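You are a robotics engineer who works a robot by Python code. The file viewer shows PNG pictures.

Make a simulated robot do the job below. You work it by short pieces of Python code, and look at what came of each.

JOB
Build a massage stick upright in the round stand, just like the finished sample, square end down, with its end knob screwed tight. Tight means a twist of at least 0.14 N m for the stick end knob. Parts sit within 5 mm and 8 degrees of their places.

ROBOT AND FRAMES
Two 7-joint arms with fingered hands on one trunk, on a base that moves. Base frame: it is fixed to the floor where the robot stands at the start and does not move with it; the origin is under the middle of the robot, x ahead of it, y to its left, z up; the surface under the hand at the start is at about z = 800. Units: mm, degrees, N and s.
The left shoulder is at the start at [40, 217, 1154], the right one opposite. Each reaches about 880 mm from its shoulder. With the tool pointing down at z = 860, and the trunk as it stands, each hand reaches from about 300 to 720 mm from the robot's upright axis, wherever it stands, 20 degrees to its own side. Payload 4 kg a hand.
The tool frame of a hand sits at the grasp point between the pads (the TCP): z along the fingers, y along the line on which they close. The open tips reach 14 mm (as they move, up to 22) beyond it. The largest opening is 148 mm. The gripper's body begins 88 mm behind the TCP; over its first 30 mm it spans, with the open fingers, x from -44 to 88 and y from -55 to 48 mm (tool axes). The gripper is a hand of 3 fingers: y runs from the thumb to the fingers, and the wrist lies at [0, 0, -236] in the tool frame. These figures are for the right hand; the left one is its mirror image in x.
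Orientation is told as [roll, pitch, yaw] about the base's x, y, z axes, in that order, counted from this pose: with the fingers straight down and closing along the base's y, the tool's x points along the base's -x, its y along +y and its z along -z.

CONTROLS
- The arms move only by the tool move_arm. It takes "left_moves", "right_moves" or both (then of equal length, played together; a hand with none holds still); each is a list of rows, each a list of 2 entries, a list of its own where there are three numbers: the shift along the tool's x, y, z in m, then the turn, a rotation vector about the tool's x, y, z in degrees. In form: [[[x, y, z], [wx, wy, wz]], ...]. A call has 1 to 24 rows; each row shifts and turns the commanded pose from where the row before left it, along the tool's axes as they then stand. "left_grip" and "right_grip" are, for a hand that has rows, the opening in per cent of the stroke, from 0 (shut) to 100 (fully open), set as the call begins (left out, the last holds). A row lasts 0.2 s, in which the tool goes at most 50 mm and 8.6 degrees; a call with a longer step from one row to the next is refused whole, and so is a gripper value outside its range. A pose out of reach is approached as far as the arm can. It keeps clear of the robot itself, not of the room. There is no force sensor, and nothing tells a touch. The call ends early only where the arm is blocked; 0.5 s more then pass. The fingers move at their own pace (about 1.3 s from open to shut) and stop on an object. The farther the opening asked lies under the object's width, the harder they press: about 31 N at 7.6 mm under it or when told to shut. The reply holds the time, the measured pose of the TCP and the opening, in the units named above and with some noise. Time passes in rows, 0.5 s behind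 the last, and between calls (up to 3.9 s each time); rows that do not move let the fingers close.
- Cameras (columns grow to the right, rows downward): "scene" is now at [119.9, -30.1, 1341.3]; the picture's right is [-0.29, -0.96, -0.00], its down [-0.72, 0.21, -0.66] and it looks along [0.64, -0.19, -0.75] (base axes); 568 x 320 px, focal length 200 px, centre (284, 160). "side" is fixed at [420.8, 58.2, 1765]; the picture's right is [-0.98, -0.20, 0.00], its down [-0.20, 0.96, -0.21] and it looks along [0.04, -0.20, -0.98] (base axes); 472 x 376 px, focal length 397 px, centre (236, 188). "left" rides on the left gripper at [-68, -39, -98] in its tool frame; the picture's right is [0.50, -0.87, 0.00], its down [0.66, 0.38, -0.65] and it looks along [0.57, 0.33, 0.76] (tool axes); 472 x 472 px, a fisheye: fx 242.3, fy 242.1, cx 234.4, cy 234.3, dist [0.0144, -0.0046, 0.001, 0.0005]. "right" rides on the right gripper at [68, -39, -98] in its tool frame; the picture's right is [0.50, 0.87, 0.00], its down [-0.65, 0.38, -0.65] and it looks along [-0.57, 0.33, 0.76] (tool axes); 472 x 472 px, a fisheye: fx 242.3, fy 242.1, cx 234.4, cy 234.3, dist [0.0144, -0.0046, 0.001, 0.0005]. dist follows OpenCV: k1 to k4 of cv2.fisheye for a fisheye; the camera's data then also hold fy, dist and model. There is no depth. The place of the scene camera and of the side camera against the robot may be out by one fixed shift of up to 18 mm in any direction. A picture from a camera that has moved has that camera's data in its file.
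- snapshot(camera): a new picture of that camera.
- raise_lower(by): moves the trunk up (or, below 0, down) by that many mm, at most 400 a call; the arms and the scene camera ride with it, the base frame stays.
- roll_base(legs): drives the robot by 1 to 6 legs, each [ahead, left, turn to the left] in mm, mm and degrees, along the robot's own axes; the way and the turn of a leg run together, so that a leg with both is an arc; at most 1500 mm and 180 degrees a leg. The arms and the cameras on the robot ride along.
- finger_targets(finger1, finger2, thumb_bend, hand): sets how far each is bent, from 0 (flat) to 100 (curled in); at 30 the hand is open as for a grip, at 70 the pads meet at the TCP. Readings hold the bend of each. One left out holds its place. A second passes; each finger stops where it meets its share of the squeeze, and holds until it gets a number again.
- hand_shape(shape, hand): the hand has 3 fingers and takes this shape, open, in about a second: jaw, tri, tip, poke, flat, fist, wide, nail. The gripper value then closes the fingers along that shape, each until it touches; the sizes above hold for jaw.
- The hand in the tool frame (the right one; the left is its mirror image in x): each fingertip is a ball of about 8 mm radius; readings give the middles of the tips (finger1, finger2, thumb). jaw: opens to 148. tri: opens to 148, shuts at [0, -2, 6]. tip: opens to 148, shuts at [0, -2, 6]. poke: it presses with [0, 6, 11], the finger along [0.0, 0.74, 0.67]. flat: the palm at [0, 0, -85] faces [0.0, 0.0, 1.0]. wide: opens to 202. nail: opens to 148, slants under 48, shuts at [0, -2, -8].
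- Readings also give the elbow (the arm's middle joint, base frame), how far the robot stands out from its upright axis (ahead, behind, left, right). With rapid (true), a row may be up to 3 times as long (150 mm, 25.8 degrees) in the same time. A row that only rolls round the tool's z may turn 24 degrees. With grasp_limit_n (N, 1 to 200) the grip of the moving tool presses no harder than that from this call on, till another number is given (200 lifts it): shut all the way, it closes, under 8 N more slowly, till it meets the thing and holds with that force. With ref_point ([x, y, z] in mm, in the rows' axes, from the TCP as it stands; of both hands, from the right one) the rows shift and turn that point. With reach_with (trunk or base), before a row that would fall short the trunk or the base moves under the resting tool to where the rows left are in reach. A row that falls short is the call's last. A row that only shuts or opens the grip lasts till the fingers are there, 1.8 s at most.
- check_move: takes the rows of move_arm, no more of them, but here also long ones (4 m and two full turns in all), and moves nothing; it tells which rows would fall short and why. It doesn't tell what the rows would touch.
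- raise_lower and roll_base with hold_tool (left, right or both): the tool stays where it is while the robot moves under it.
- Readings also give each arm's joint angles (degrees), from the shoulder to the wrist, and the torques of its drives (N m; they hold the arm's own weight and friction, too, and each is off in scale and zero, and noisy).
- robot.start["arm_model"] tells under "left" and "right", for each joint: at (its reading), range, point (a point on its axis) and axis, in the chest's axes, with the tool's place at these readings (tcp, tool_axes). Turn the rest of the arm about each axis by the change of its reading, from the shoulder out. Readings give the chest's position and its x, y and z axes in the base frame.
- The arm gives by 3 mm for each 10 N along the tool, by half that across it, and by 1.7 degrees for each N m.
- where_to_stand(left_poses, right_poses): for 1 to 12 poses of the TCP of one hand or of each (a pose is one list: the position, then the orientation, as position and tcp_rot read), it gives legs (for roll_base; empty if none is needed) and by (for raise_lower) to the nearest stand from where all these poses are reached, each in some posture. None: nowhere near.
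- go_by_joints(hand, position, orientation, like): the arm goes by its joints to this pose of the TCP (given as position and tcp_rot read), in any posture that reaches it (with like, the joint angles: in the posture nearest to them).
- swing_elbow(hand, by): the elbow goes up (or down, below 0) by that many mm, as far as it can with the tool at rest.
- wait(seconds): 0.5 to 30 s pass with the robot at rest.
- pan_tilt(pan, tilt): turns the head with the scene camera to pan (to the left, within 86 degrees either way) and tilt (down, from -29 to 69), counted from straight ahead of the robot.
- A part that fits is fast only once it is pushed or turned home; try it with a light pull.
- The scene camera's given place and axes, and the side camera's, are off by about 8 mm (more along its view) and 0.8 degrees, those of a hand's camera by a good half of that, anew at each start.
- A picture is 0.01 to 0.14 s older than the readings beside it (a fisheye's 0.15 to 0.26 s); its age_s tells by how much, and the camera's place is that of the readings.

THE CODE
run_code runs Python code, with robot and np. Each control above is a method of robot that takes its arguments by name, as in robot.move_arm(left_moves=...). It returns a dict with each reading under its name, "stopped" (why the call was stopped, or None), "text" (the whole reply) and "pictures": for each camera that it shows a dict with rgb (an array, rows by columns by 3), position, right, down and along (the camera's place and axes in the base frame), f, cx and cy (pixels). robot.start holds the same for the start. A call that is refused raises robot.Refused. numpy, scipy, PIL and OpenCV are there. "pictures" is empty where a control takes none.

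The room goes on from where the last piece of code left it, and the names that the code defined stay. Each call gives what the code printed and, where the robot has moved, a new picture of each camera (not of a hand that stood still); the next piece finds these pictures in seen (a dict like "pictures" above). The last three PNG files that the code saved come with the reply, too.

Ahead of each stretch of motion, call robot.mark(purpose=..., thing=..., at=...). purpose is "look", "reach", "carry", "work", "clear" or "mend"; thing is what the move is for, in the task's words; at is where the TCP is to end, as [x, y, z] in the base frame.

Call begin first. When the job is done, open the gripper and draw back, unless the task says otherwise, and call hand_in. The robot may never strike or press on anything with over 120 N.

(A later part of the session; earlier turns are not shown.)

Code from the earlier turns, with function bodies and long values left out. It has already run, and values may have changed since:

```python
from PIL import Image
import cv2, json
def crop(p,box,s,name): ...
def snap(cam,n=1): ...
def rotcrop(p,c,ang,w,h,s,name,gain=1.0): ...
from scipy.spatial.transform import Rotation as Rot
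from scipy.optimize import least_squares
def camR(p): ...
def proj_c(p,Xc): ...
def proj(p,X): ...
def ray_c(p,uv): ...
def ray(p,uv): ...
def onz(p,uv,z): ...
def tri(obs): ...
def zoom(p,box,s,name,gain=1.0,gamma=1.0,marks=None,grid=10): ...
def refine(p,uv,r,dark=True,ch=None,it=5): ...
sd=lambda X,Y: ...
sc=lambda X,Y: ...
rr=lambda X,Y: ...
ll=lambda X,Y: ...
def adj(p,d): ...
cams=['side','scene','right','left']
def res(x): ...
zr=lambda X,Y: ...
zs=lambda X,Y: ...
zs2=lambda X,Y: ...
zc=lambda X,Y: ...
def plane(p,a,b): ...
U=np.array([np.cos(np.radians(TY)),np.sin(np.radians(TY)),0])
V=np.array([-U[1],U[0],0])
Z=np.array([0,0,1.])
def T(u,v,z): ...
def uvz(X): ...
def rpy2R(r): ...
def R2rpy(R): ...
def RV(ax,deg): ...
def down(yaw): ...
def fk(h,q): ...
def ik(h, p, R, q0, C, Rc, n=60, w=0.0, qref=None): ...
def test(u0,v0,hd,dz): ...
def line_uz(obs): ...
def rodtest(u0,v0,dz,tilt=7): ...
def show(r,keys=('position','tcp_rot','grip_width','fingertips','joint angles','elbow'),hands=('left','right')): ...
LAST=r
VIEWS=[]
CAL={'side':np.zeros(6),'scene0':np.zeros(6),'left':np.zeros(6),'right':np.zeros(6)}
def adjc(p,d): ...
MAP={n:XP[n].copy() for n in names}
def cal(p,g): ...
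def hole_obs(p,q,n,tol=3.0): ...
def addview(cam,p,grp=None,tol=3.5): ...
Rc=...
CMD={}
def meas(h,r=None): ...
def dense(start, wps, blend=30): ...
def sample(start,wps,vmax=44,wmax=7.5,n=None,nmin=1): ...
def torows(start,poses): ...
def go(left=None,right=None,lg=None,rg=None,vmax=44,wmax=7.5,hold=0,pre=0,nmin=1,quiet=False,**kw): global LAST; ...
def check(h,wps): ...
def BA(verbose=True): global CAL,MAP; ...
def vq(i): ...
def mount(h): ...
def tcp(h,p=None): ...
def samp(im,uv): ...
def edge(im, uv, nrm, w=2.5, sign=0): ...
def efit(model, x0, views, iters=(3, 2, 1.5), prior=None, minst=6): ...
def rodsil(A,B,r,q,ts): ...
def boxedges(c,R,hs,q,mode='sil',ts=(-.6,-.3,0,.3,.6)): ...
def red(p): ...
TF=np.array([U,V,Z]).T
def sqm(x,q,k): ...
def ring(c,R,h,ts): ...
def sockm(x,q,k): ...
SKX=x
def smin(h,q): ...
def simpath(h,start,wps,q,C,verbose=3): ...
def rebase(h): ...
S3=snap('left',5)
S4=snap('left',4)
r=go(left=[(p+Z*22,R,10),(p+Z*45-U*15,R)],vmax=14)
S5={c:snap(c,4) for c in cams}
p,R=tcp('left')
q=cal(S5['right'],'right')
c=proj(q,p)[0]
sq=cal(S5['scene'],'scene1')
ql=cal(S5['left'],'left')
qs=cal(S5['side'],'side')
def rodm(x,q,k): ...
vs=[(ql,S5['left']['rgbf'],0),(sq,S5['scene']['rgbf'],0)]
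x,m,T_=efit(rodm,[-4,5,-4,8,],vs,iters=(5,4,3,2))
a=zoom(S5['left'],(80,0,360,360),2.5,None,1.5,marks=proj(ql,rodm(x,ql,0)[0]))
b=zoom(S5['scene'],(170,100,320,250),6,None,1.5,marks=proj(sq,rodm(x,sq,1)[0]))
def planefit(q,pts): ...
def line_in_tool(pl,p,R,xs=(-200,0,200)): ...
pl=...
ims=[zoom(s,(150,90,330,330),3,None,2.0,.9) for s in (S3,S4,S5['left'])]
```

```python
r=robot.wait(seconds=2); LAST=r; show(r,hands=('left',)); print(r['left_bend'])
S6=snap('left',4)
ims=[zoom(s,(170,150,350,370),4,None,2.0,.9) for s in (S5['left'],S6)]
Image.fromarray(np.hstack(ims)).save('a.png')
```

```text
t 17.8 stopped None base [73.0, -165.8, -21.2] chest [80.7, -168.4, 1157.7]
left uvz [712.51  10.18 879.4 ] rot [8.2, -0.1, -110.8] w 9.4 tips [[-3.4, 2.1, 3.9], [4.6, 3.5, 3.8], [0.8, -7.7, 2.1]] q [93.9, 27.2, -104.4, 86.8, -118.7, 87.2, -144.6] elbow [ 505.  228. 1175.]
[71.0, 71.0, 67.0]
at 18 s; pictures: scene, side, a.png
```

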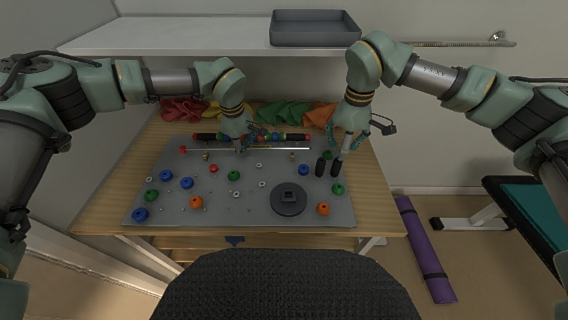

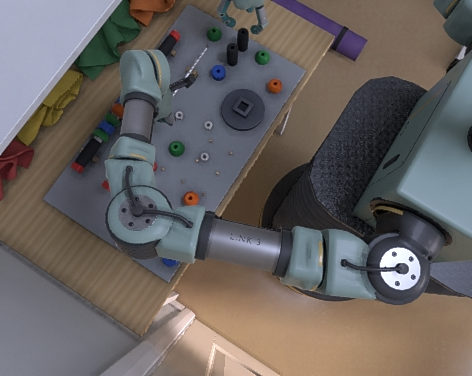

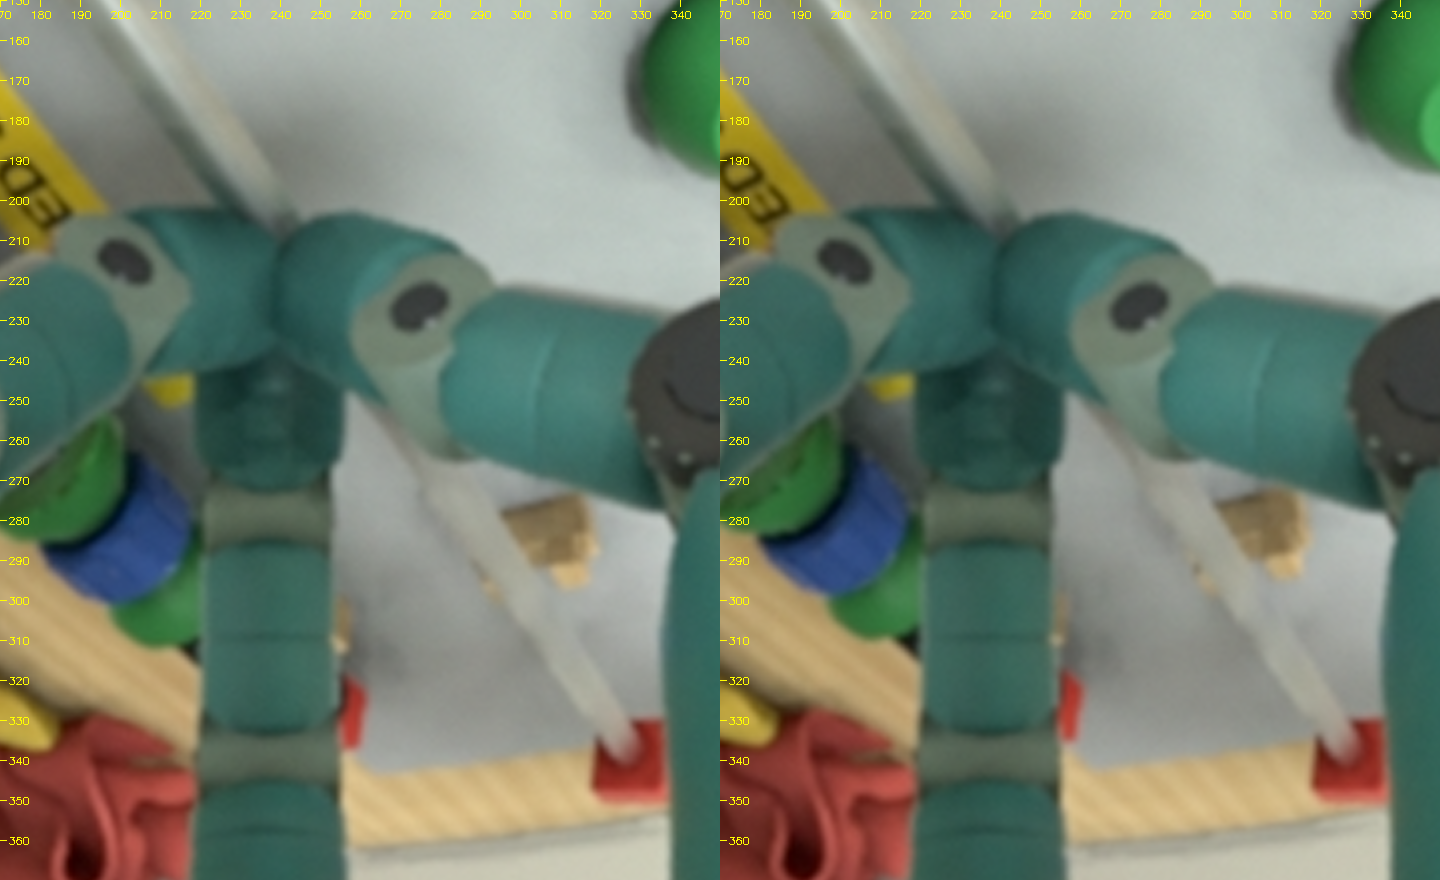

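```python
def circ(c,r,n=24,ax=None,a0=0,a1=2*np.pi):
    an=np.linspace(a0,a1,n,endpoint=False); A=np.eye(3) if ax is None else ax
    return c+r*(np.outer(np.cos(an),A[:,0])+np.outer(np.sin(an),A[:,1])),np.outer(-np.sin(an),A[:,0])+np.outer(np.cos(an),A[:,1])
def hole_obs(p,q,n,tol=3.0):
    X=MAP[n]; uv=proj(q,X)[0]; H,W=p['rgb'].shape[:2]
    c=proj(q,circ(X,4.6,8)[0]); rp=np.linalg.norm(c-uv,axis=1).max(); mg=rp*1.6+tol+1
    if not(mg<uv[0]<W-mg and mg<uv[1]<H-mg): return None
    if p.get('model')=='fisheye' and np.hypot(uv[0]-234.4,uv[1]-234.3)>268-mg: return None
    d=X-q['position']
    if -d[2]/np.linalg.norm(d)<(0.75 if n[0]=='W' else 0.55): return None
    g=p['rgbf'].max(2)
    gb=cv2.GaussianBlur(g,(0,0),max(rp*.5,.6))-cv2.GaussianBlur(g,(0,0),max(rp*1.3,1.5)); t=int(np.ceil(tol)); x,y=np.round(uv).astype(int)
    w=gb[y-t:y+t+1,x-t:x+t+1]; k=np.unravel_index(w.argmin(),w.shape)
    try: u2=refine(p,(x-t+k[1],y-t+k[0]),max(rp*1.45,1.8))
    except Exception: return None
    if not np.all(np.isfinite(u2)) or np.linalg.norm(u2-uv)>tol+1: return None
    if rp>4:
        X2=onz(q,u2,X[2]); xx,m,_=efit(lambda x,q,k:circ(np.r_[x[:2],X[2]],x[2],32),np.r_[X2[:2],4.7],[(q,g,0)],iters=(rp*.35,rp*.25),minst=1)
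        u2=proj(q,np.r_[xx[:2],X[2]])[0]; hole_obs.r[n]=xx[2]
    ring=proj(q,circ(X,7.2,8)[0])-uv+u2
    im=p['rgbf']; col=samp(im,ring); cen=samp(im,u2[None])[0]
    if cen.max()>0.8*col.max(1).min(): return None
    m=col.mean(0)
    ok=dict(G=m[1]>1.25*m[0] and m[1]>1.2*m[2],B=m[2]>1.3*m[1],O=m[0]>1.4*m[1],W=m.min()>0.7*m.max(),K=m.max()<70)[n[0]]
    return u2 if ok else None
hole_obs.r={}
del VIEWS[8:]
S6r=snap('right',6)
addview('left',S4,tol=9); addview('left',S6,tol=7); addview('right',S6r,tol=6); print(hole_obs.r)
BA()
for n in MAP: print(n,uvz(MAP[n]))
for i,v in enumerate(VIEWS): print(v['grp'],v.get('E'),np.abs([proj(vq(i),MAP[n])[0]-u for n,u in v['obs'].items()]).max().round(2))
```

```text
left {'W1': [1.7, -1.4], 'G2': [0.9, -1.8]}
left {'W1': [-1.1, 0.7], 'W3': [0.0, 0.3], 'G2': [-0.6, 0.5]}
right {'K1': [-1.0, -0.2], 'K2': [-0.9, 0.3], 'G3': [-0.4, 0.6], 'O2': [-0.7, 0.4]}
{'W1': np.float64(4.619964859720575), 'G2': np.float64(4.598741019426874), 'W3': np.float64(4.502445707981547), 'G4': np.float64(3.990507196773618), 'K1': np.float64(4.666655395876652), 'K2': np.float64(4.630791145449179), 'G3': np.float64(4.6862671192637615), 'O2': np.float64(4.596669709458354)}
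cost 25.7 n 302
left [-2.42 -1.35  2.49  0.26 -0.02 -0.08] +- [0.59 2.43 2.24 0.17 0.12 0.12]
right [-3.    3.85 -4.59  0.11  0.23 -0.22] +- [0.93 2.25 2.43 0.11 0.11 0.11]
scene0 [-7.06 10.    9.18 -0.09 -0.18 -0.66] +- [3.4  3.9  2.69 0.29 0.26 0.09]
scene1 [-5.3  10.37  8.22 -0.09 -0.19 -0.65] +- [2.76 3.69 2.69 0.3  0.24 0.1 ]
side [ 1.95 11.   -5.17 -0.24  0.53 -0.02] +- [4.5  4.52 3.44 0.25 0.26 0.11]
G4 [ 738.72 -274.9   831.86]
K1 [ 654.81 -234.78  883.78]
K2 [ 655.15 -284.95  883.95]
G3 [ 595.21 -287.65  831.88]
O2 [ 523.11 -231.91  839.75]
B4 [ 665.31 -184.83  833.7 ]
W1 [685.98 -35.93 819.86]
W2 [610.23 -53.73 819.85]
W3 [571.74  20.42 819.87]
W4 [622.44 305.29 819.86]
G2 [642.52  40.51 831.88]
B2 [607.1  177.57 833.75]
B1 [634.43 254.33 833.72]
O1 [539.21 127.88 839.8 ]
G1 [566.4  273.31 831.89]
B3 [499.84 269.94 833.69]
side None 0.25
scene0 None 0.25
right [-0.02 -0.09  0.18  0.04 -0.01  0.  ] 0.44
left [-0.15 -0.02 -0.08  0.01 -0.03 -0.04] 0.25
left [ 0.16  0.02  0.07 -0.01  0.02  0.03] 0.18
right [-0.02  0.15  0.03 -0.05 -0.    0.01] 0.2
side None 0.31
scene1 None 0.18
left [-0.39  0.44  0.1  -0.03 -0.03  0.02] 0.28
left [ 0.36 -0.45 -0.08  0.04  0.03 -0.  ] 0.6
right [ 0.02 -0.04 -0.23  0.02  0.02 -0.02] 0.18
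at 18 s; pictures: none, as the robot has not moved
```

```python
def align(a,b):
    a=a/np.linalg.norm(a); b=b/np.linalg.norm(b); c=np.cross(a,b); s=np.linalg.norm(c)
    return np.eye(3) if s<1e-9 else Rot.from_rotvec(c/s*np.arctan2(s,a@b)).as_matrix()
p,R=tcp('left',S6); S6s=snap('scene',6); S6d=snap('side',6)
ql=cal(S6,'left'); sq=cal(S6s,'scene1'); qs=cal(S6d,'side')
tipT=R.T@(tri([(sq,(310.5,147.9)),(qs,(207.5,45))])[0]-p)
def sqT(x):
    c=np.array(x[:3]); d=c-tipT; return c,align(np.array([1.,0,0]),d)@RV([1,0,0],x[3])
def sqm(x,q,k):
    c,A=sqT(x); return boxedges(p+R@c,R@A,[7.3,10.2,10.2],q,ts=np.linspace(-.7,.7,7))
vs=[(ql,S6['rgbf'],0),(sq,S6s['rgbf'],0)]
x,m,T_=efit(sqm,[197,-6,11,18],vs,iters=(2,1.5,1.2,1.2),prior=[2,5,5,20]); print(x,m,tipT); SQT=x
ims=[]
for k,pp in enumerate([S6,S6s]):
    c=proj(vs[k][0],p+R@x[:3])[0]; ims.append(zoom(pp,(c[0]-20,c[1]-20,c[0]+20,c[1]+20),15,None,1.7,marks=proj(vs[k][0],sqm(x,vs[k][0],k)[0]),grid=0)[:599,:599])
Image.fromarray(np.hstack(ims)).save('a.png')
c,A=sqT(x); print(uvz((R@A).T))
```

```text
[196.47  -5.51  10.57  22.93] 0.07639554609727445 [-219.56   -5.18   -1.  ]
[[-0.    1.   -0.03]
 [ 0.97 -0.01 -0.26]
 [-0.26 -0.03 -0.97]]
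at 18 s; pictures: a.png
```

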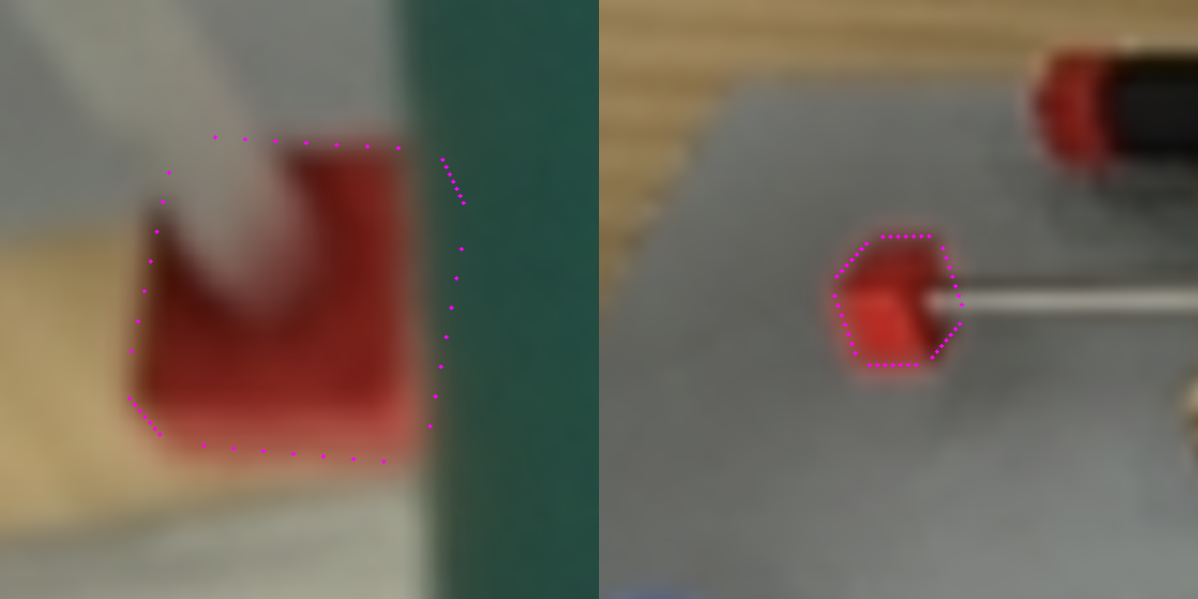

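```python
CMD['left']=tcp('left',S6)
SK=T(559.0,-135.2,841.4); SR=RV(Z,0.42)@TF
c,A=sqT([196.5,-5.8,10.6,22]); Ri=SR@np.array([[0,0,-1],[1,0,0],[0,-1,0.]]).T@A.T
ph=SK+Z*(7+14)-Ri@c; print(uvz(ph),uvz(Ri.T))
Rs=CMD['left'][1]; rv=Rot.from_matrix(Ri@Rs.T).as_rotvec(); Rt=lambda t:Rot.from_rotvec(rv*t).as_matrix()@Rs
wps=[(T(660,25,965),Rt(.2),60),(T(590,0,1055),Rt(.58),60),(ph+Z*25,Ri,15),(ph,Ri)]
ps=sample(CMD['left'],wps,30,5,n=sample(CMD['left'],wps,30,5))
for p_,R_ in ps[::2]: print(uvz(p_+R_@c).round(),uvz(p_+R_@tipT).round())
robot.mark(purpose='carry',thing='the rod of the massage stick',at=(ph-Z*29).tolist())
r=go(left=wps,vmax=30,wmax=5,hold=3); show(r,hands=('left',))
S7={c_:snap(c_,6) for c_ in cams}
p,R=tcp('left',S7['left']); print(uvz(p-ph),uvz(np.degrees(Rot.from_matrix(R@Ri.T).as_rotvec())))
G7={'left':cal(S7['left'],'left'),'right':cal(S7['right'],'right'),'scene':cal(S7['scene'],'scene1'),'side':cal(S7['side'],'side')}
ims=[]
for k in('left','right','scene'):
    cc=proj(G7[k],SK+Z*10)[0]; w=40 if k!='scene' else 22; ims.append(zoom(S7[k],(cc[0]-w,cc[1]-w,cc[0]+w,cc[1]+w),270/w,None,2.0,.85)[:539,:539])
Image.fromarray(np.hstack(ims)).save('a.png')
```

```text
[ 562.14 -128.37 1059.13] [[-0.01  0.03 -1.  ]
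 [ 0.92  0.38  0.  ]
 [ 0.38 -0.92 -0.03]]
[700. 210. 871.] [ 703. -206.  901.]
[667. 210. 885.] [ 678. -194.  984.]
[640. 197. 889.] [ 656. -184. 1056.]
[617. 175. 890.] [ 637. -172. 1119.]
[597. 143. 889.] [ 618. -159. 1174.]
[581. 100. 887.] [ 602. -149. 1219.]
[571.  46. 884.] [ 589. -142. 1254.]
[565. -18. 881.] [ 579. -140. 1278.]
[561. -85. 882.] [ 568. -138. 1295.]
[ 559. -135.  873.] [ 559. -135. 1289.]
left rows 23 at [ 561.82 -129.32 1058.3 ] err [-0.32 -0.95 -0.83] [ 0.21 -0.   -0.02] w 9.3 q [  47.   47.  -56.  135. -140.   26.  -75.] elbow [376. 341. 992.] chest z 1158.0 t 22.5
t 22.5 stopped None base [73.0, -165.8, -21.2] chest [77.9, -169.9, 1158.0]
left uvz [ 561.82 -129.32 1058.3 ] rot [5.3, -88.2, -94.0] w 9.3 tips [[-4.3, 2.7, 4.3], [4.6, 3.5, 3.8], [0.8, -7.7, 2.1]] q [46.7, 47.4, -55.9, 135.4, -140.2, 25.7, -75.2] elbow [376. 341. 992.]
[ 0.49 -1.15  0.76] [ 0.21 -0.07  0.06]
at 23 s; pictures: scene, left, side, a.png
```

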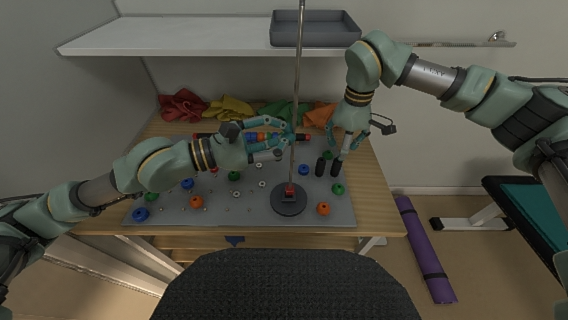

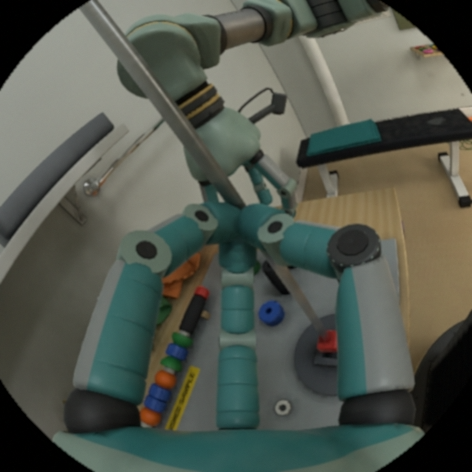

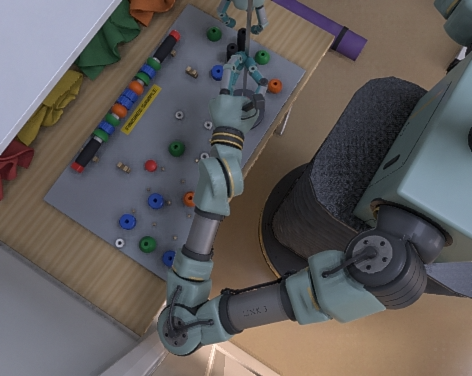

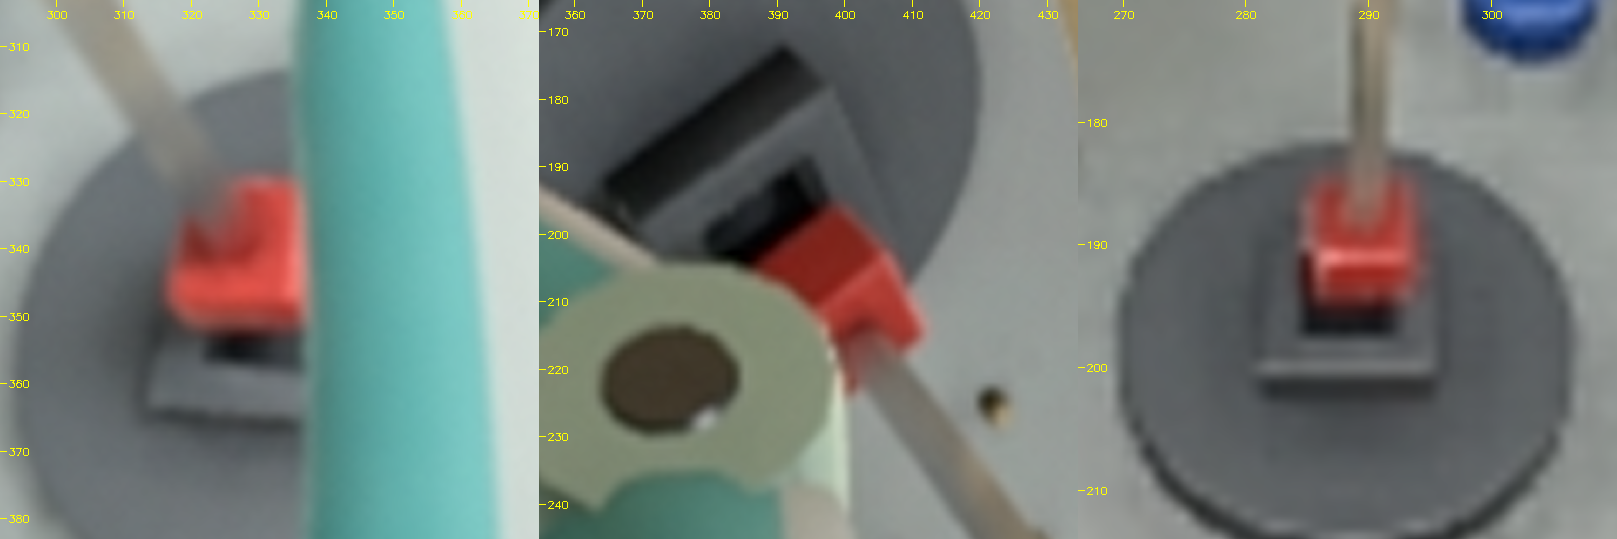

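```python
addview('left',S7['left'],tol=7); addview('right',S7['right'],tol=4); addview('side',S7['side']); addview('scene',S7['scene'],'scene1')
print(VIEWS[-4]['grp'],VIEWS[-4]['obs'])
BA()
for n in MAP: print(n,uvz(MAP[n]))
def sockm(x,q,k):
    c=T(*x[:3]); R=RV(Z,x[3])@TF
    a,b=ring(c,R,x[4],np.linspace(-.7,.7,6)); a2,b2=ring(c,R,x[5],np.linspace(-.8,.8,9)); a3,b3=circ(c-Z*x[7],x[6],48)
    return np.r_[a,a2,a3],np.r_[b,b2,b3]
vs=[(vq(i),VIEWS[i]['p']['rgbf'].mean(2),0) for i in (2,4,10,0,6,7)]
SKX,m,_=efit(sockm,SKX,vs,iters=(2,1.5,1.2),minst=3); print('socket',SKX,m)
def local(q,p,model,x,iters=(3,2,1.5,1.2),okf=None):
    # small pan/tilt of one view, so that a known model fits in it
    d=np.zeros(2); im=p['rgbf']
    for w in iters:
        q2=adjc(q,np.r_[0,0,0,d,0]); X,Tn=model(x,q2,0); uv=proj(q2,X); t=proj(q2,X+.05*Tn)-uv; t/=np.linalg.norm(t,axis=1)[:,None]; n=np.c_[-t[:,1],t[:,0]]
        e,st=edge(im.mean(2),uv,n,w); ok=st>3
        for s_ in(-2.5,2.5):
            col=samp(im,uv+s_*n); ok&=(col.max(1)-col.min(1))<0.2*col.max(1)+3
        s=least_squares(lambda d:((proj(adjc(q,np.r_[0,0,0,d,0]),X)-e)*n).sum(1)*ok,d,loss='cauchy',f_scale=.3); d=s.x
    print('local',d,ok.sum(),np.median(np.abs(s.fun[ok])).round(2)); return adjc(q,np.r_[0,0,0,d,0])
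def fitsquare(S,x0,name='a.png'):
    G={k:local(cal(S[k],g),S[k],sockm,SKX) for k,g in(('left','left'),('right','right'),('scene','scene1'))}
    def mk(x,q): return boxedges(T(*x[:3]),RV(Z,x[3])@TF,[x[4],x[4],x[5]],q,ts=np.linspace(-.7,.7,7))
    x=np.array(x0,float)
    for w in(3,2.5,2,1.5,1.2):
        D=[]
        for k,q in G.items():
            im=S[k]['rgbf']; X,Tn=mk(x,q); uv=proj(q,X); t=proj(q,X+.05*Tn)-uv; t/=np.linalg.norm(t,axis=1)[:,None]; n=np.c_[-t[:,1],t[:,0]]
            n*=np.sign(((uv-proj(q,T(*x[:3])))*n).sum(1))[:,None]
            e,st=edge(im[...,0]-im[...,1],uv,n,w,-1); o=samp(im,e+2.5*n); ok=(st>5)&((o[:,1]-o[:,0])<0.05*o[:,1]+1.5)&(np.abs(o[:,2]-o[:,1])<0.08*o[:,1]+4)
            D.append((q,e,n,ok))
        s=least_squares(lambda y:np.concatenate([((proj(q,mk(y,q)[0])-e)*n).sum(1)*ok for q,e,n,ok in D]+[(y[4:]-np.array([10.4,7.3]))*.5]),x,loss='cauchy',f_scale=.3); x=s.x
    ims=[]
    for (k,q),d in zip(G.items(),D):
        cc=proj(q,T(*x[:3])-Z*8)[0]; w=30 if k!='scene' else 14
        ims.append(zoom(S[k],(cc[0]-w,cc[1]-w,cc[0]+w,cc[1]+w),270/w,None,1.7,.9,marks=np.r_[proj(q,mk(x,q)[0])[d[3]],proj(q,sockm(SKX,q,0)[0][:60])])[:539,:539])
    Image.fromarray(np.hstack(ims)).save(name); print('square',x,'rel',x[:4]-SKX[:4],[int(d[3].sum()) for d in D]); return x,G
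x,G=fitsquare(S7,[559.5,-136.5,863,0.4,10.3,7.3])
```

```text
left {'K1': [-1.9, 4.4], 'B4': [-0.5, 2.6], 'W2': [-0.9, 2.7]}
right {'K1': [-1.7, 0.3], 'K2': [-2.3, 0.1], 'G3': [-1.9, -0.1], 'O2': [-1.3, -0.0]}
side {'G4': [0.0, -0.0], 'K1': [0.1, 0.0], 'K2': [0.2, 0.1], 'G3': [-0.0, 0.0], 'O2': [-0.2, -0.1], 'B4': [0.0, 0.1], 'W1': [0.1, 0.1], 'W2': [-0.0, 0.2], 'W3': [-0.2, -0.0], 'W4': [-0.3, 0.1], 'G2': [0.1, -0.2], 'B2': [-0.0, -0.1], 'B1': [-0.0, 0.1], 'O1': [0.1, 0.1], 'G1': [-0.0, -0.1], 'B3': [0.2, 0.0]}
scene {'G4': [0.3, 0.2], 'K1': [-0.0, 0.0], 'G3': [-0.0, 0.1], 'O2': [0.1, 0.0], 'B4': [0.1, -0.0], 'W1': [1.8, 3.1], 'W2': [-0.1, 0.0], 'W3': [0.1, -0.1], 'G2': [-0.1, -0.1], 'B2': [0.2, -0.3], 'O1': [0.1, -0.3], 'G1': [-0.0, 0.5], 'B3': [0.1, -0.4]}
left {'K1': array([268.04, 265.43]), 'B4': array([268.37, 310.26]), 'W2': array([282.25, 407.33])}
cost 59.7 n 386
left [-2.18 -3.21  4.82  0.3   0.07 -0.19] +- [0.55 1.05 0.49 0.15 0.1  0.09]
right [-2.43  2.68 -2.14  0.12  0.15 -0.34] +- [0.81 0.89 0.68 0.11 0.1  0.1 ]
scene0 [-6.5  11.35 12.14 -0.11 -0.21 -0.75] +- [3.36 3.47 1.28 0.29 0.25 0.08]
scene1 [-4.79 12.57 11.13 -0.02 -0.26 -0.77] +- [2.27 2.68 1.12 0.25 0.19 0.08]
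side [ 0.4  12.11 -1.13 -0.18  0.61 -0.13] +- [3.93 3.89 1.75 0.22 0.23 0.09]
G4 [ 739.57 -274.75  829.09]
K1 [ 655.67 -234.41  881.06]
K2 [ 656.05 -284.72  881.22]
G3 [ 596.15 -287.58  829.09]
O2 [ 524.08 -231.92  837.06]
B4 [ 665.96 -184.73  831.03]
W1 [686.23 -35.8  817.14]
W2 [610.73 -53.67 817.16]
W3 [572.15  20.2  817.17]
W4 [622.2  304.96 817.15]
G2 [642.72  40.4  829.13]
B2 [607.14 177.24 831.07]
B1 [634.19 254.03 831.02]
O1 [539.36 127.49 837.1 ]
G1 [566.18 272.82 829.1 ]
B3 [499.76 269.25 830.99]
socket [ 559.58 -135.27  838.14    0.59   11.07   20.02   56.73   20.18] 0.11375918754538783
local [0.06 0.18] 39 0.11
local [-0.01  0.07] 42 0.33
local [0.09 0.  ] 71 0.24
square [ 560.5  -138.57  861.63    3.39   10.58    7.75] rel [ 0.93 -3.3  23.49  2.81] [23, 25, 42]
at 23 s; pictures: a.png
```

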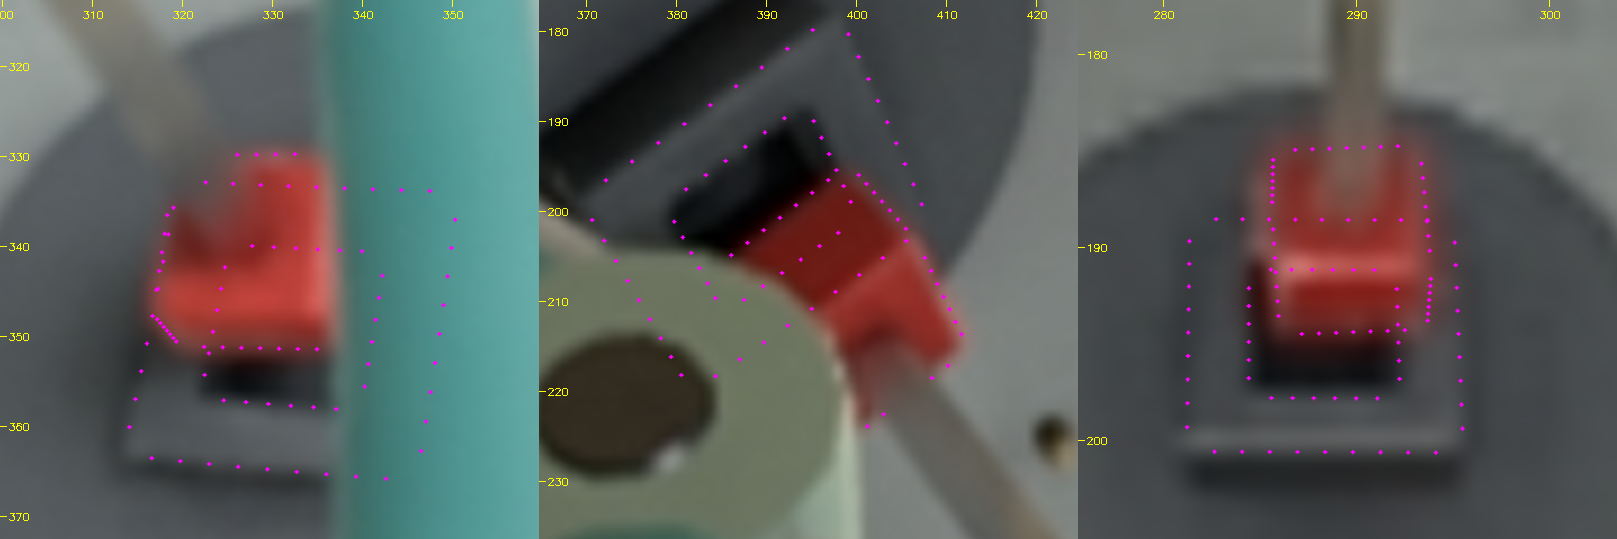

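```python
VIEWS[-1]['obs'].pop('W1',None)
src=BA.__code__
def BA(verbose=True):
    global CAL,MAP
    gs=sorted({v['grp'] for v in VIEWS}); ns=sorted({n for v in VIEWS for n in v['obs']})
    hv=list(range(len(VIEWS)))
    x0=np.r_[np.concatenate([CAL.get(g,np.zeros(6)) for g in gs]),np.concatenate([MAP[n] for n in ns]),np.concatenate([VIEWS[i].get('E',np.zeros(6)) for i in hv])]
    ng=6*len(gs); nn=3*len(ns); ix={n:j for j,n in enumerate(ns)}
    pre=[(np.array([ix[n] for n in v['obs']]),np.array(list(v['obs'].values())),np.array([0.4 if n[0]=='W' else 0.22 for n in v['obs']]),camR(v['p'])) for v in VIEWS]
    ES=np.array([[.6,.6,.6,.07,.07,.07] if v['cam']!='side' else [.05,.05,.05,.01,.01,.01] for v in VIEWS])
    def res(x):
        D=x[:ng].reshape(-1,6); X=x[ng:ng+nn].reshape(-1,3); E=x[ng+nn:].reshape(-1,6); out=[]
        for i,v in enumerate(VIEWS):
            d=D[gs.index(v['grp'])]+E[i]; j,uv,sg,R=pre[i]
            Xc=((X[j]-v['p']['position'])@R-d[:3])@Rot.from_rotvec(np.radians(d[3:])).as_matrix()
            e=((proj_c(v['p'],Xc)-uv)/sg[:,None]).ravel(); out.append(e/(1+(e/2)**2)**.35)
        for i,g in enumerate(gs): out.append(D[i]/(np.array([4,4,4,.4,.4,.4]) if g in('left','right') else np.array([12,12,12,.7,.7,.7])))
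        out.append((E/ES).ravel())
        for t in 'GBWOK':
            z=np.array([X[j,2] for j,n in enumerate(ns) if n[0]==t]); out.append((z-z.mean())/0.2)
        return np.concatenate(out)
    s=least_squares(res,x0,max_nfev=15)
    for i,g in enumerate(gs): CAL[g]=s.x[6*i:6*i+6]
    for n in ns: MAP[n]=s.x[ng+3*ix[n]:ng+3*ix[n]+3]
    for k,i in enumerate(hv): VIEWS[i]['E']=s.x[ng+nn+6*k:ng+nn+6*k+6]
    if verbose:
        cov=np.linalg.inv(s.jac.T@s.jac); sdv=np.sqrt(np.diag(cov))
        print('cost',round(s.cost,1),'n',len(s.fun))
        for i,g in enumerate(gs): print(g,CAL[g],'+-',sdv[6*i:6*i+6])
BA()
for i,v in enumerate(VIEWS): print(i,v['grp'],v.get('E'),np.abs([proj(vq(i),MAP[n])[0]-u for n,u in v['obs'].items()]).max().round(2))
print({n:uvz(MAP[n]) for n in('W1','K2','B3')})
vs=[(vq(i),VIEWS[i]['p']['rgbf'].mean(2),0) for i in (2,4,10,0,6,7)]
SKX,m,_=efit(sockm,[559.4,-135.2,MAP['W1'][2]+21.6,.4,11,20,54.8,15.4],vs,iters=(1.5,1.2,1.2),minst=3,prior=[5,5,5,5,1,1,.1,.1]); print('socket',SKX,m)
x,G=fitsquare(S7,[560.5,-138.5,862,3,10.5,7.5])
cs=T(*x[:3])
ims=[]
for k,box,s_ in(('left',(60,0,360,360),2.5),('scene',(260,0,330,200),4.5),('right',(370,180,472,330),6)):
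    ims.append(zoom(S7[k],box,s_,None,1.7,.9,marks=proj(G[k],cs+np.outer(np.arange(10,420,15),Z))))
Image.fromarray(np.hstack(ims)).save('b.png')
```

```text
cost 44.3 n 420
left [-1.9  -2.82  4.5   0.31 -0.01 -0.19] +- [0.62 1.07 0.59 0.14 0.11 0.1 ]
right [-2.05  2.79 -2.37  0.11  0.14 -0.33] +- [0.99 1.02 0.83 0.12 0.12 0.11]
scene0 [-6.83 11.15 11.77 -0.1  -0.2  -0.71] +- [3.22 3.27 1.48 0.27 0.25 0.11]
scene1 [-4.91 11.94 10.8  -0.06 -0.26 -0.75] +- [2.18 2.51 1.25 0.23 0.19 0.1 ]
side [ 0.49 11.87 -1.78 -0.2   0.6  -0.09] +- [3.69 3.65 1.87 0.21 0.22 0.1 ]
0 side [ 0.  0. -0. -0.  0. -0.] 0.23
1 scene0 [-0.02  0.03  0.03 -0.   -0.   -0.01] 0.26
2 right [-0.18 -0.31  0.18  0.04 -0.01  0.  ] 0.7
3 left [-0.21  0.1  -0.14 -0.01 -0.02 -0.03] 0.26
4 left [-0.1  -0.06  0.14 -0.   -0.01  0.02] 0.2
5 right [-0.07  0.43  0.14 -0.05 -0.01  0.02] 0.23
6 side [ 0. -0.  0.  0.  0.  0.] 0.22
7 scene1 [ 0.02 -0.02  0.03  0.    0.01  0.03] 0.25
8 left [-0.67  0.7  -0.   -0.02 -0.01  0.01] 0.15
9 left [ 0.46 -0.55  0.15  0.01  0.    0.  ] 0.3
10 right [-0.55  0.02 -0.46  0.   -0.01 -0.03] 0.22
11 left [ 0.49 -0.26 -0.04  0.02  0.04 -0.01] 1.51
12 right [ 0.76 -0.09  0.09  0.    0.03 -0.  ] 0.11
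13 side [-0. -0. -0.  0. -0. -0.] 0.23
14 scene1 [-0.03  0.05 -0.01 -0.   -0.01 -0.04] 0.74
{'W1': array([686.2 , -35.66, 817.5 ]), 'K2': array([ 655.69, -284.58,  881.7 ]), 'B3': array([499.86, 269.54, 831.38])}
socket [ 559.4  -135.13  838.56    0.48   11.07   20.03   54.81   15.49] 0.10797812858367165
local [0.15 0.21] 35 0.15
local [0.   0.13] 53 0.19
local [0.08 0.01] 65 0.15
square [ 560.15 -138.46  862.25    3.34   10.63    7.72] rel [ 0.75 -3.33 23.68  2.85] [23, 25, 42]
at 23 s; pictures: a.png, b.png
```

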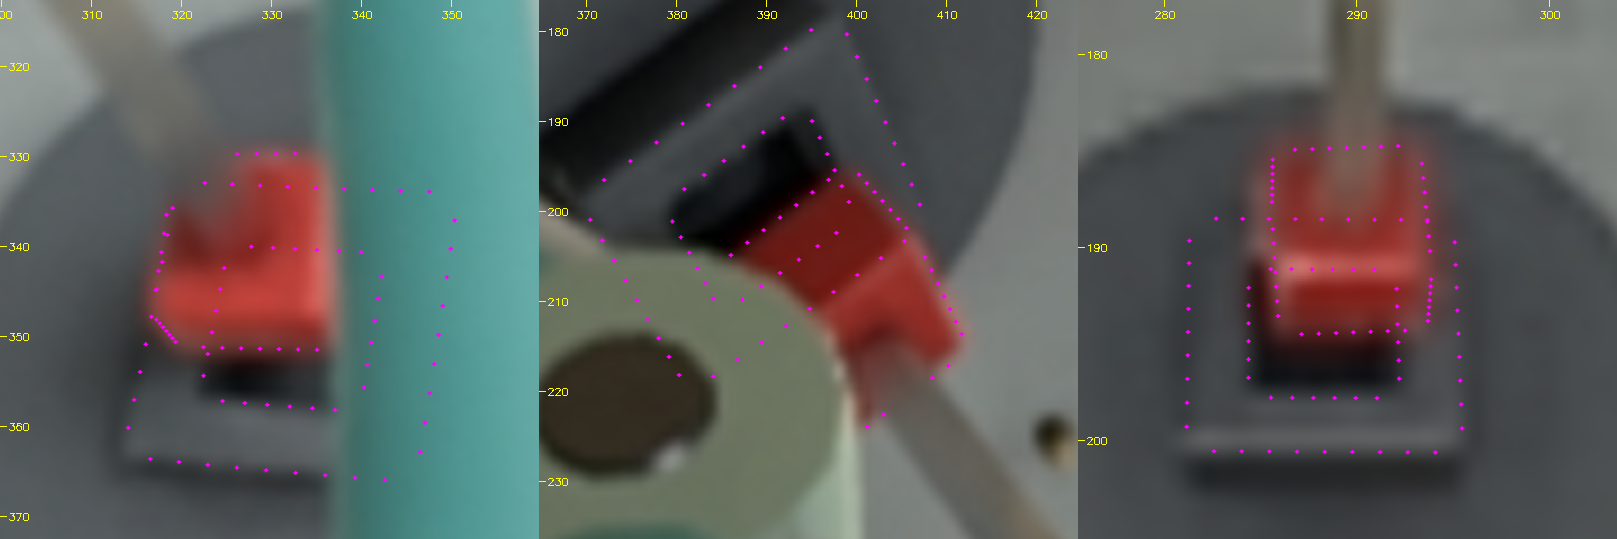

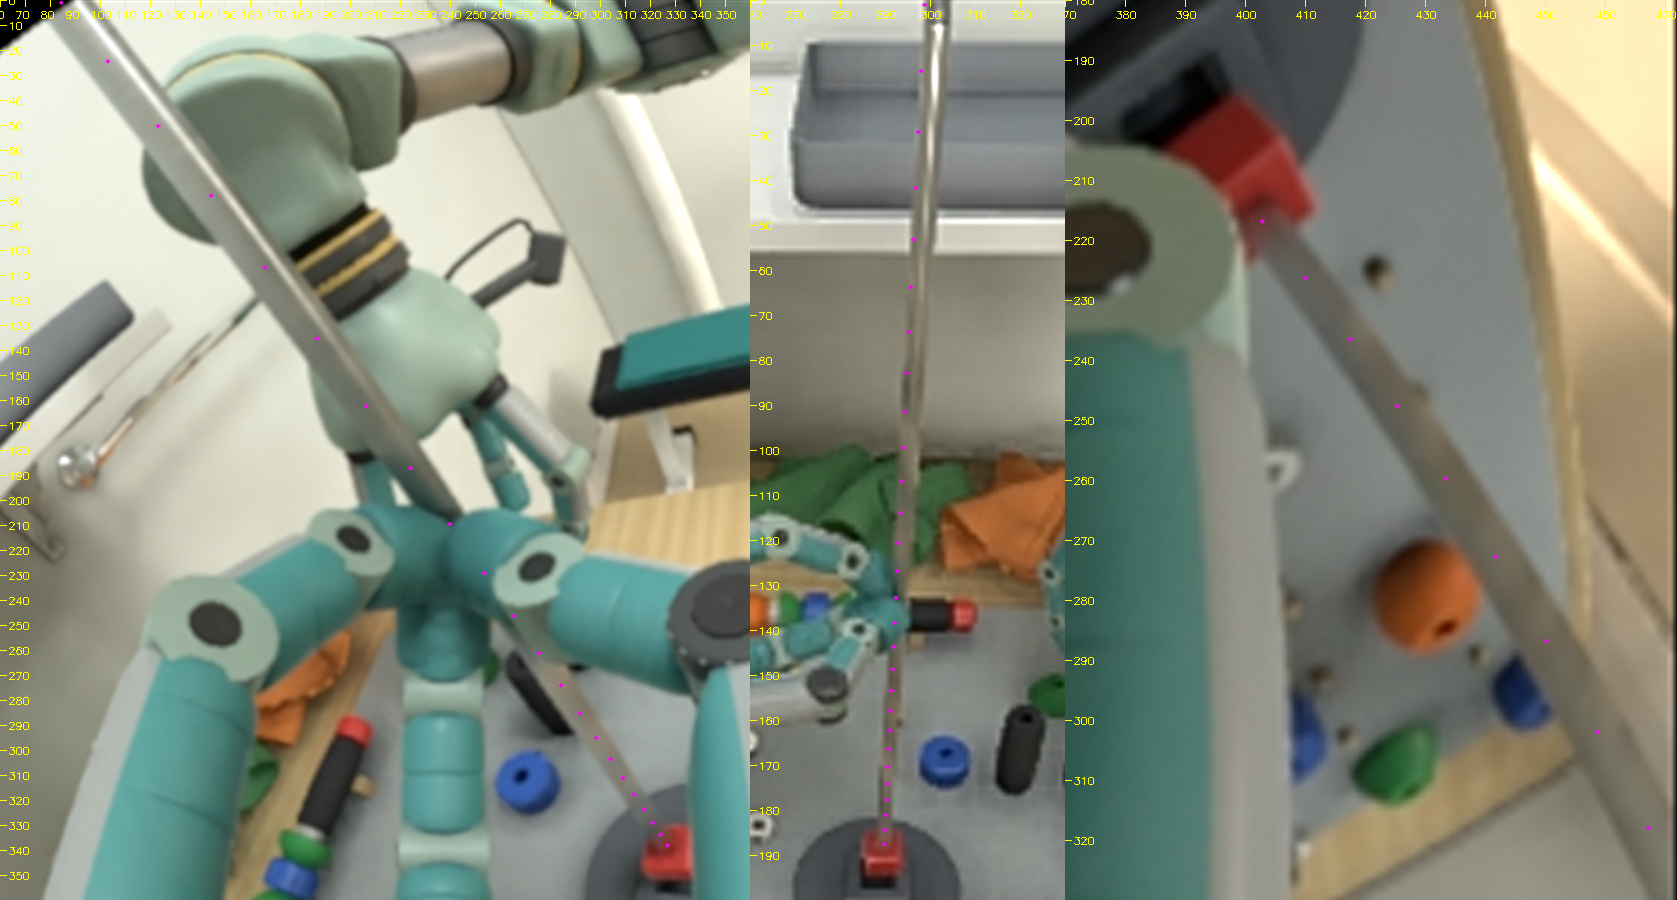

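```python
def moved(pose,pivot,dR,dp): return (pivot+dR@(pose[0]-pivot)+dp,dR@pose[1])
tg=moved(CMD['left'],cs,RV(U,-0.6)@RV(V,0.2)@RV(Z,-2.7),T(-0.75,3.3,-13))
r=go(left=[tg],vmax=6,wmax=1.5,hold=3)
S8={c_:snap(c_,6) for c_ in cams}
x,G=fitsquare(S8,[559.4,-135.1,849.2,0.5,10.6,7.7])
```

```text
left rows 6 at [ 561.66 -124.45 1046.5 ] err [-0.89 -1.34  0.5 ] [-0.21 -0.12  0.09] w 9.3 q [  50.   50.  -62.  132. -131.   16.  -79.] elbow [ 372.  353. 1002.] chest z 1158.0 t 24.5
local [-0.2  -0.36] 29 0.14
local [0.01 0.12] 41 0.1
local [ 0.07 -0.  ] 58 0.15
square [ 559.06 -135.61  849.18    2.78   10.62    7.33] rel [-0.33 -0.48 10.61  2.29] [24, 24, 42]
at 25 s; pictures: scene, left, side, a.png
```

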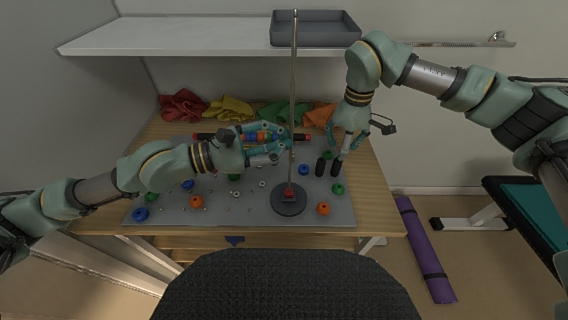

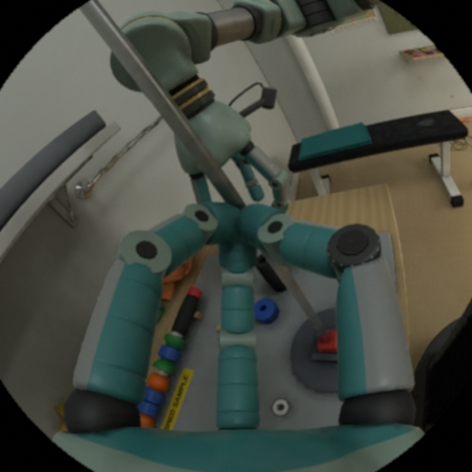

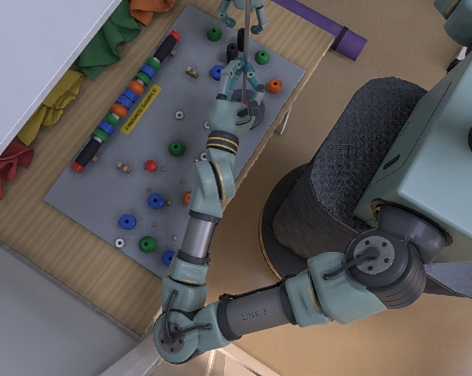

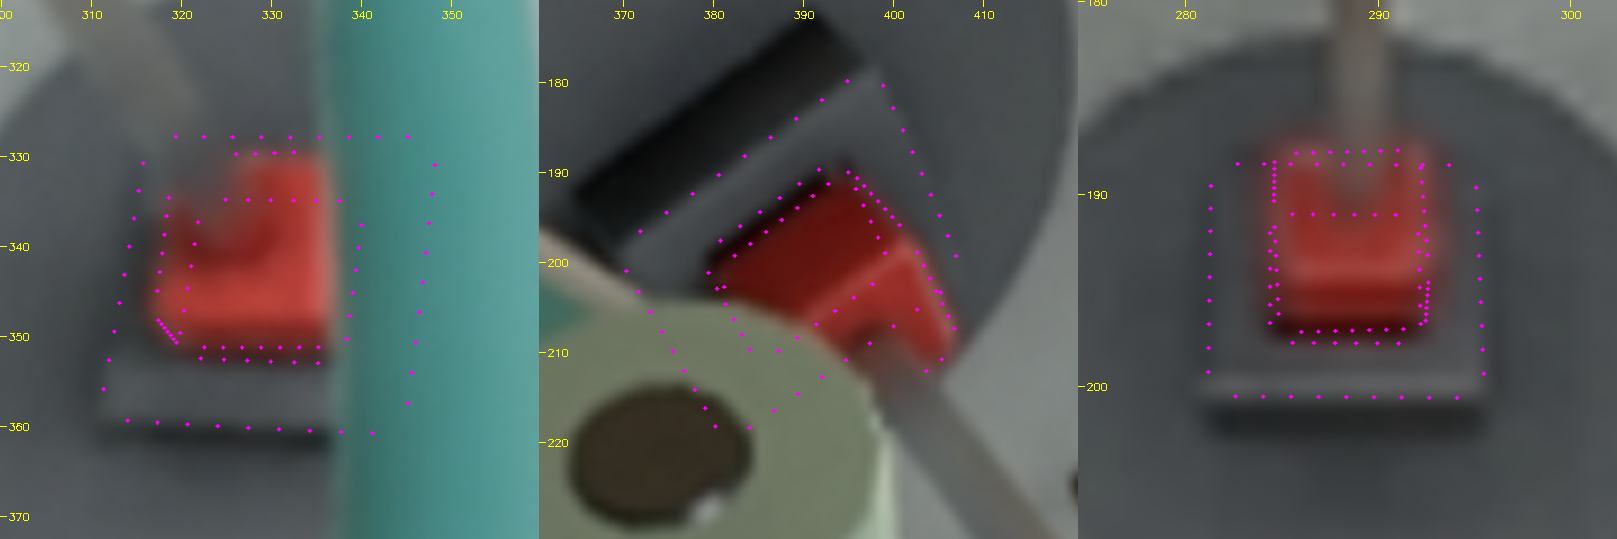

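```python
cs=T(*x[:3])
tg=moved(CMD['left'],cs,RV(Z,-1.3),T(0.3,0.5,-1.5)); tg2=(tg[0]-Z*6.5,tg[1])
r=go(left=[tg+(0,),tg2],vmax=2.2,wmax=1.0,hold=3); print(r['left_joint torques'])
S9={c_:snap(c_,6) for c_ in cams}
G={k:cal(S9[k],g) for k,g in(('left','left'),('right','right'),('scene','scene1'))}
def standview(S,name='a.png'):
    ims=[]
    for k,g in(('left','left'),('right','right'),('scene','scene1')):
        if k not in S: continue
        cc=proj(cal(S[k],g),T(*SKX[:3]))[0]; w=30 if k!='scene' else 14
        ims.append(zoom(S[k],(cc[0]-w,cc[1]-w,cc[0]+w,cc[1]+w),270/w,None,1.7,.9)[:539,:539])
    Image.fromarray(np.hstack(ims)).save(name)
standview(S9); print(uvz(tcp('left',S9['left'])[0]-tcp('left',S8['left'])[0]))
```

```text
left rows 9 at [ 562.35 -124.29 1037.8 ] err [-0.78 -1.6  -0.2 ] [-0.16 -0.02  0.19] w 9.3 q [  53.   52.  -68.  130. -126.   10.  -82.] elbow [ 374.  356. 1018.] chest z 1158.0 t 26.4
[15.43, 4.05, 4.67, 0.57, -0.28, -0.98, 0.19]
[ 1.85  1.11 -8.85]
at 26 s; pictures: scene, left, side, a.png
```

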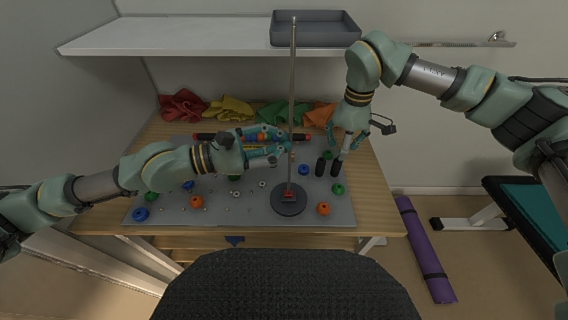

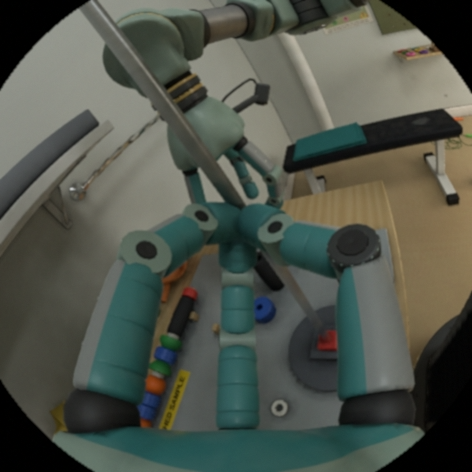

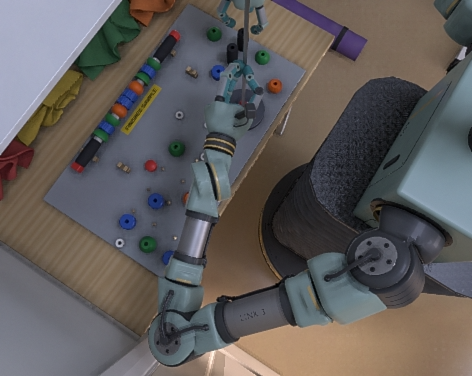

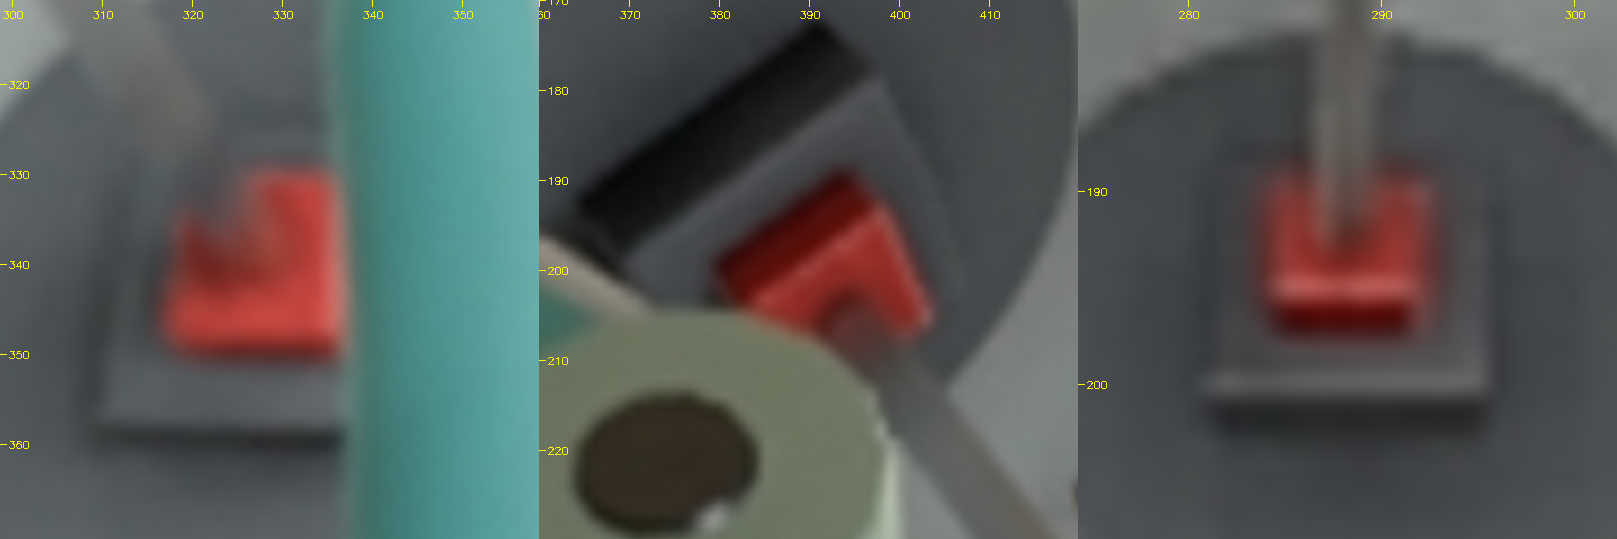

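```python
def jac(h,q):
    x,Rx,pts,axs=fk(h,q); return np.r_[np.cross(axs,x-pts).T/1000,axs.T]
def dforce(h,r1,r0):
    # change of the force that the tool puts on the world, from the drive torques (rough)
    J=jac(h,r1[h+'_joint angles']); dt=np.array(r1[h+'_joint torques'])-np.array(r0[h+'_joint torques'])
    return uvz(Rc@np.linalg.lstsq(J[:3].T,dt,rcond=None)[0]),dt
r0=LAST
robot.mark(purpose='work',thing='the rod of the massage stick',at=(CMD['left'][0]-Z*11).tolist())
r=go(left=[(CMD['left'][0]-Z*11,CMD['left'][1])],vmax=3,hold=3); print(dforce('left',r,r0))
S10={c_:snap(c_,5) for c_ in cams}
standview(S10); print(uvz(tcp('left',S10['left'])[0]-tcp('left',S9['left'])[0]))
```

```text
left rows 9 at [ 560.85 -124.01 1028.9 ] err [-2.28 -1.32  1.9 ] [-0.4  -0.2   0.19] w 9.3 q [  52.   52.  -70.  130. -126.    8.  -82.] elbow [ 375.  356. 1016.] chest z 1158.0 t 28.3
(array([ 1.69, -1.93, -4.95]), array([-1.42,  0.23, -2.09, -1.44, -0.03,  1.15, -0.04]))
[-1.11  0.04 -8.8 ]
at 28 s; pictures: scene, left, side, a.png
```

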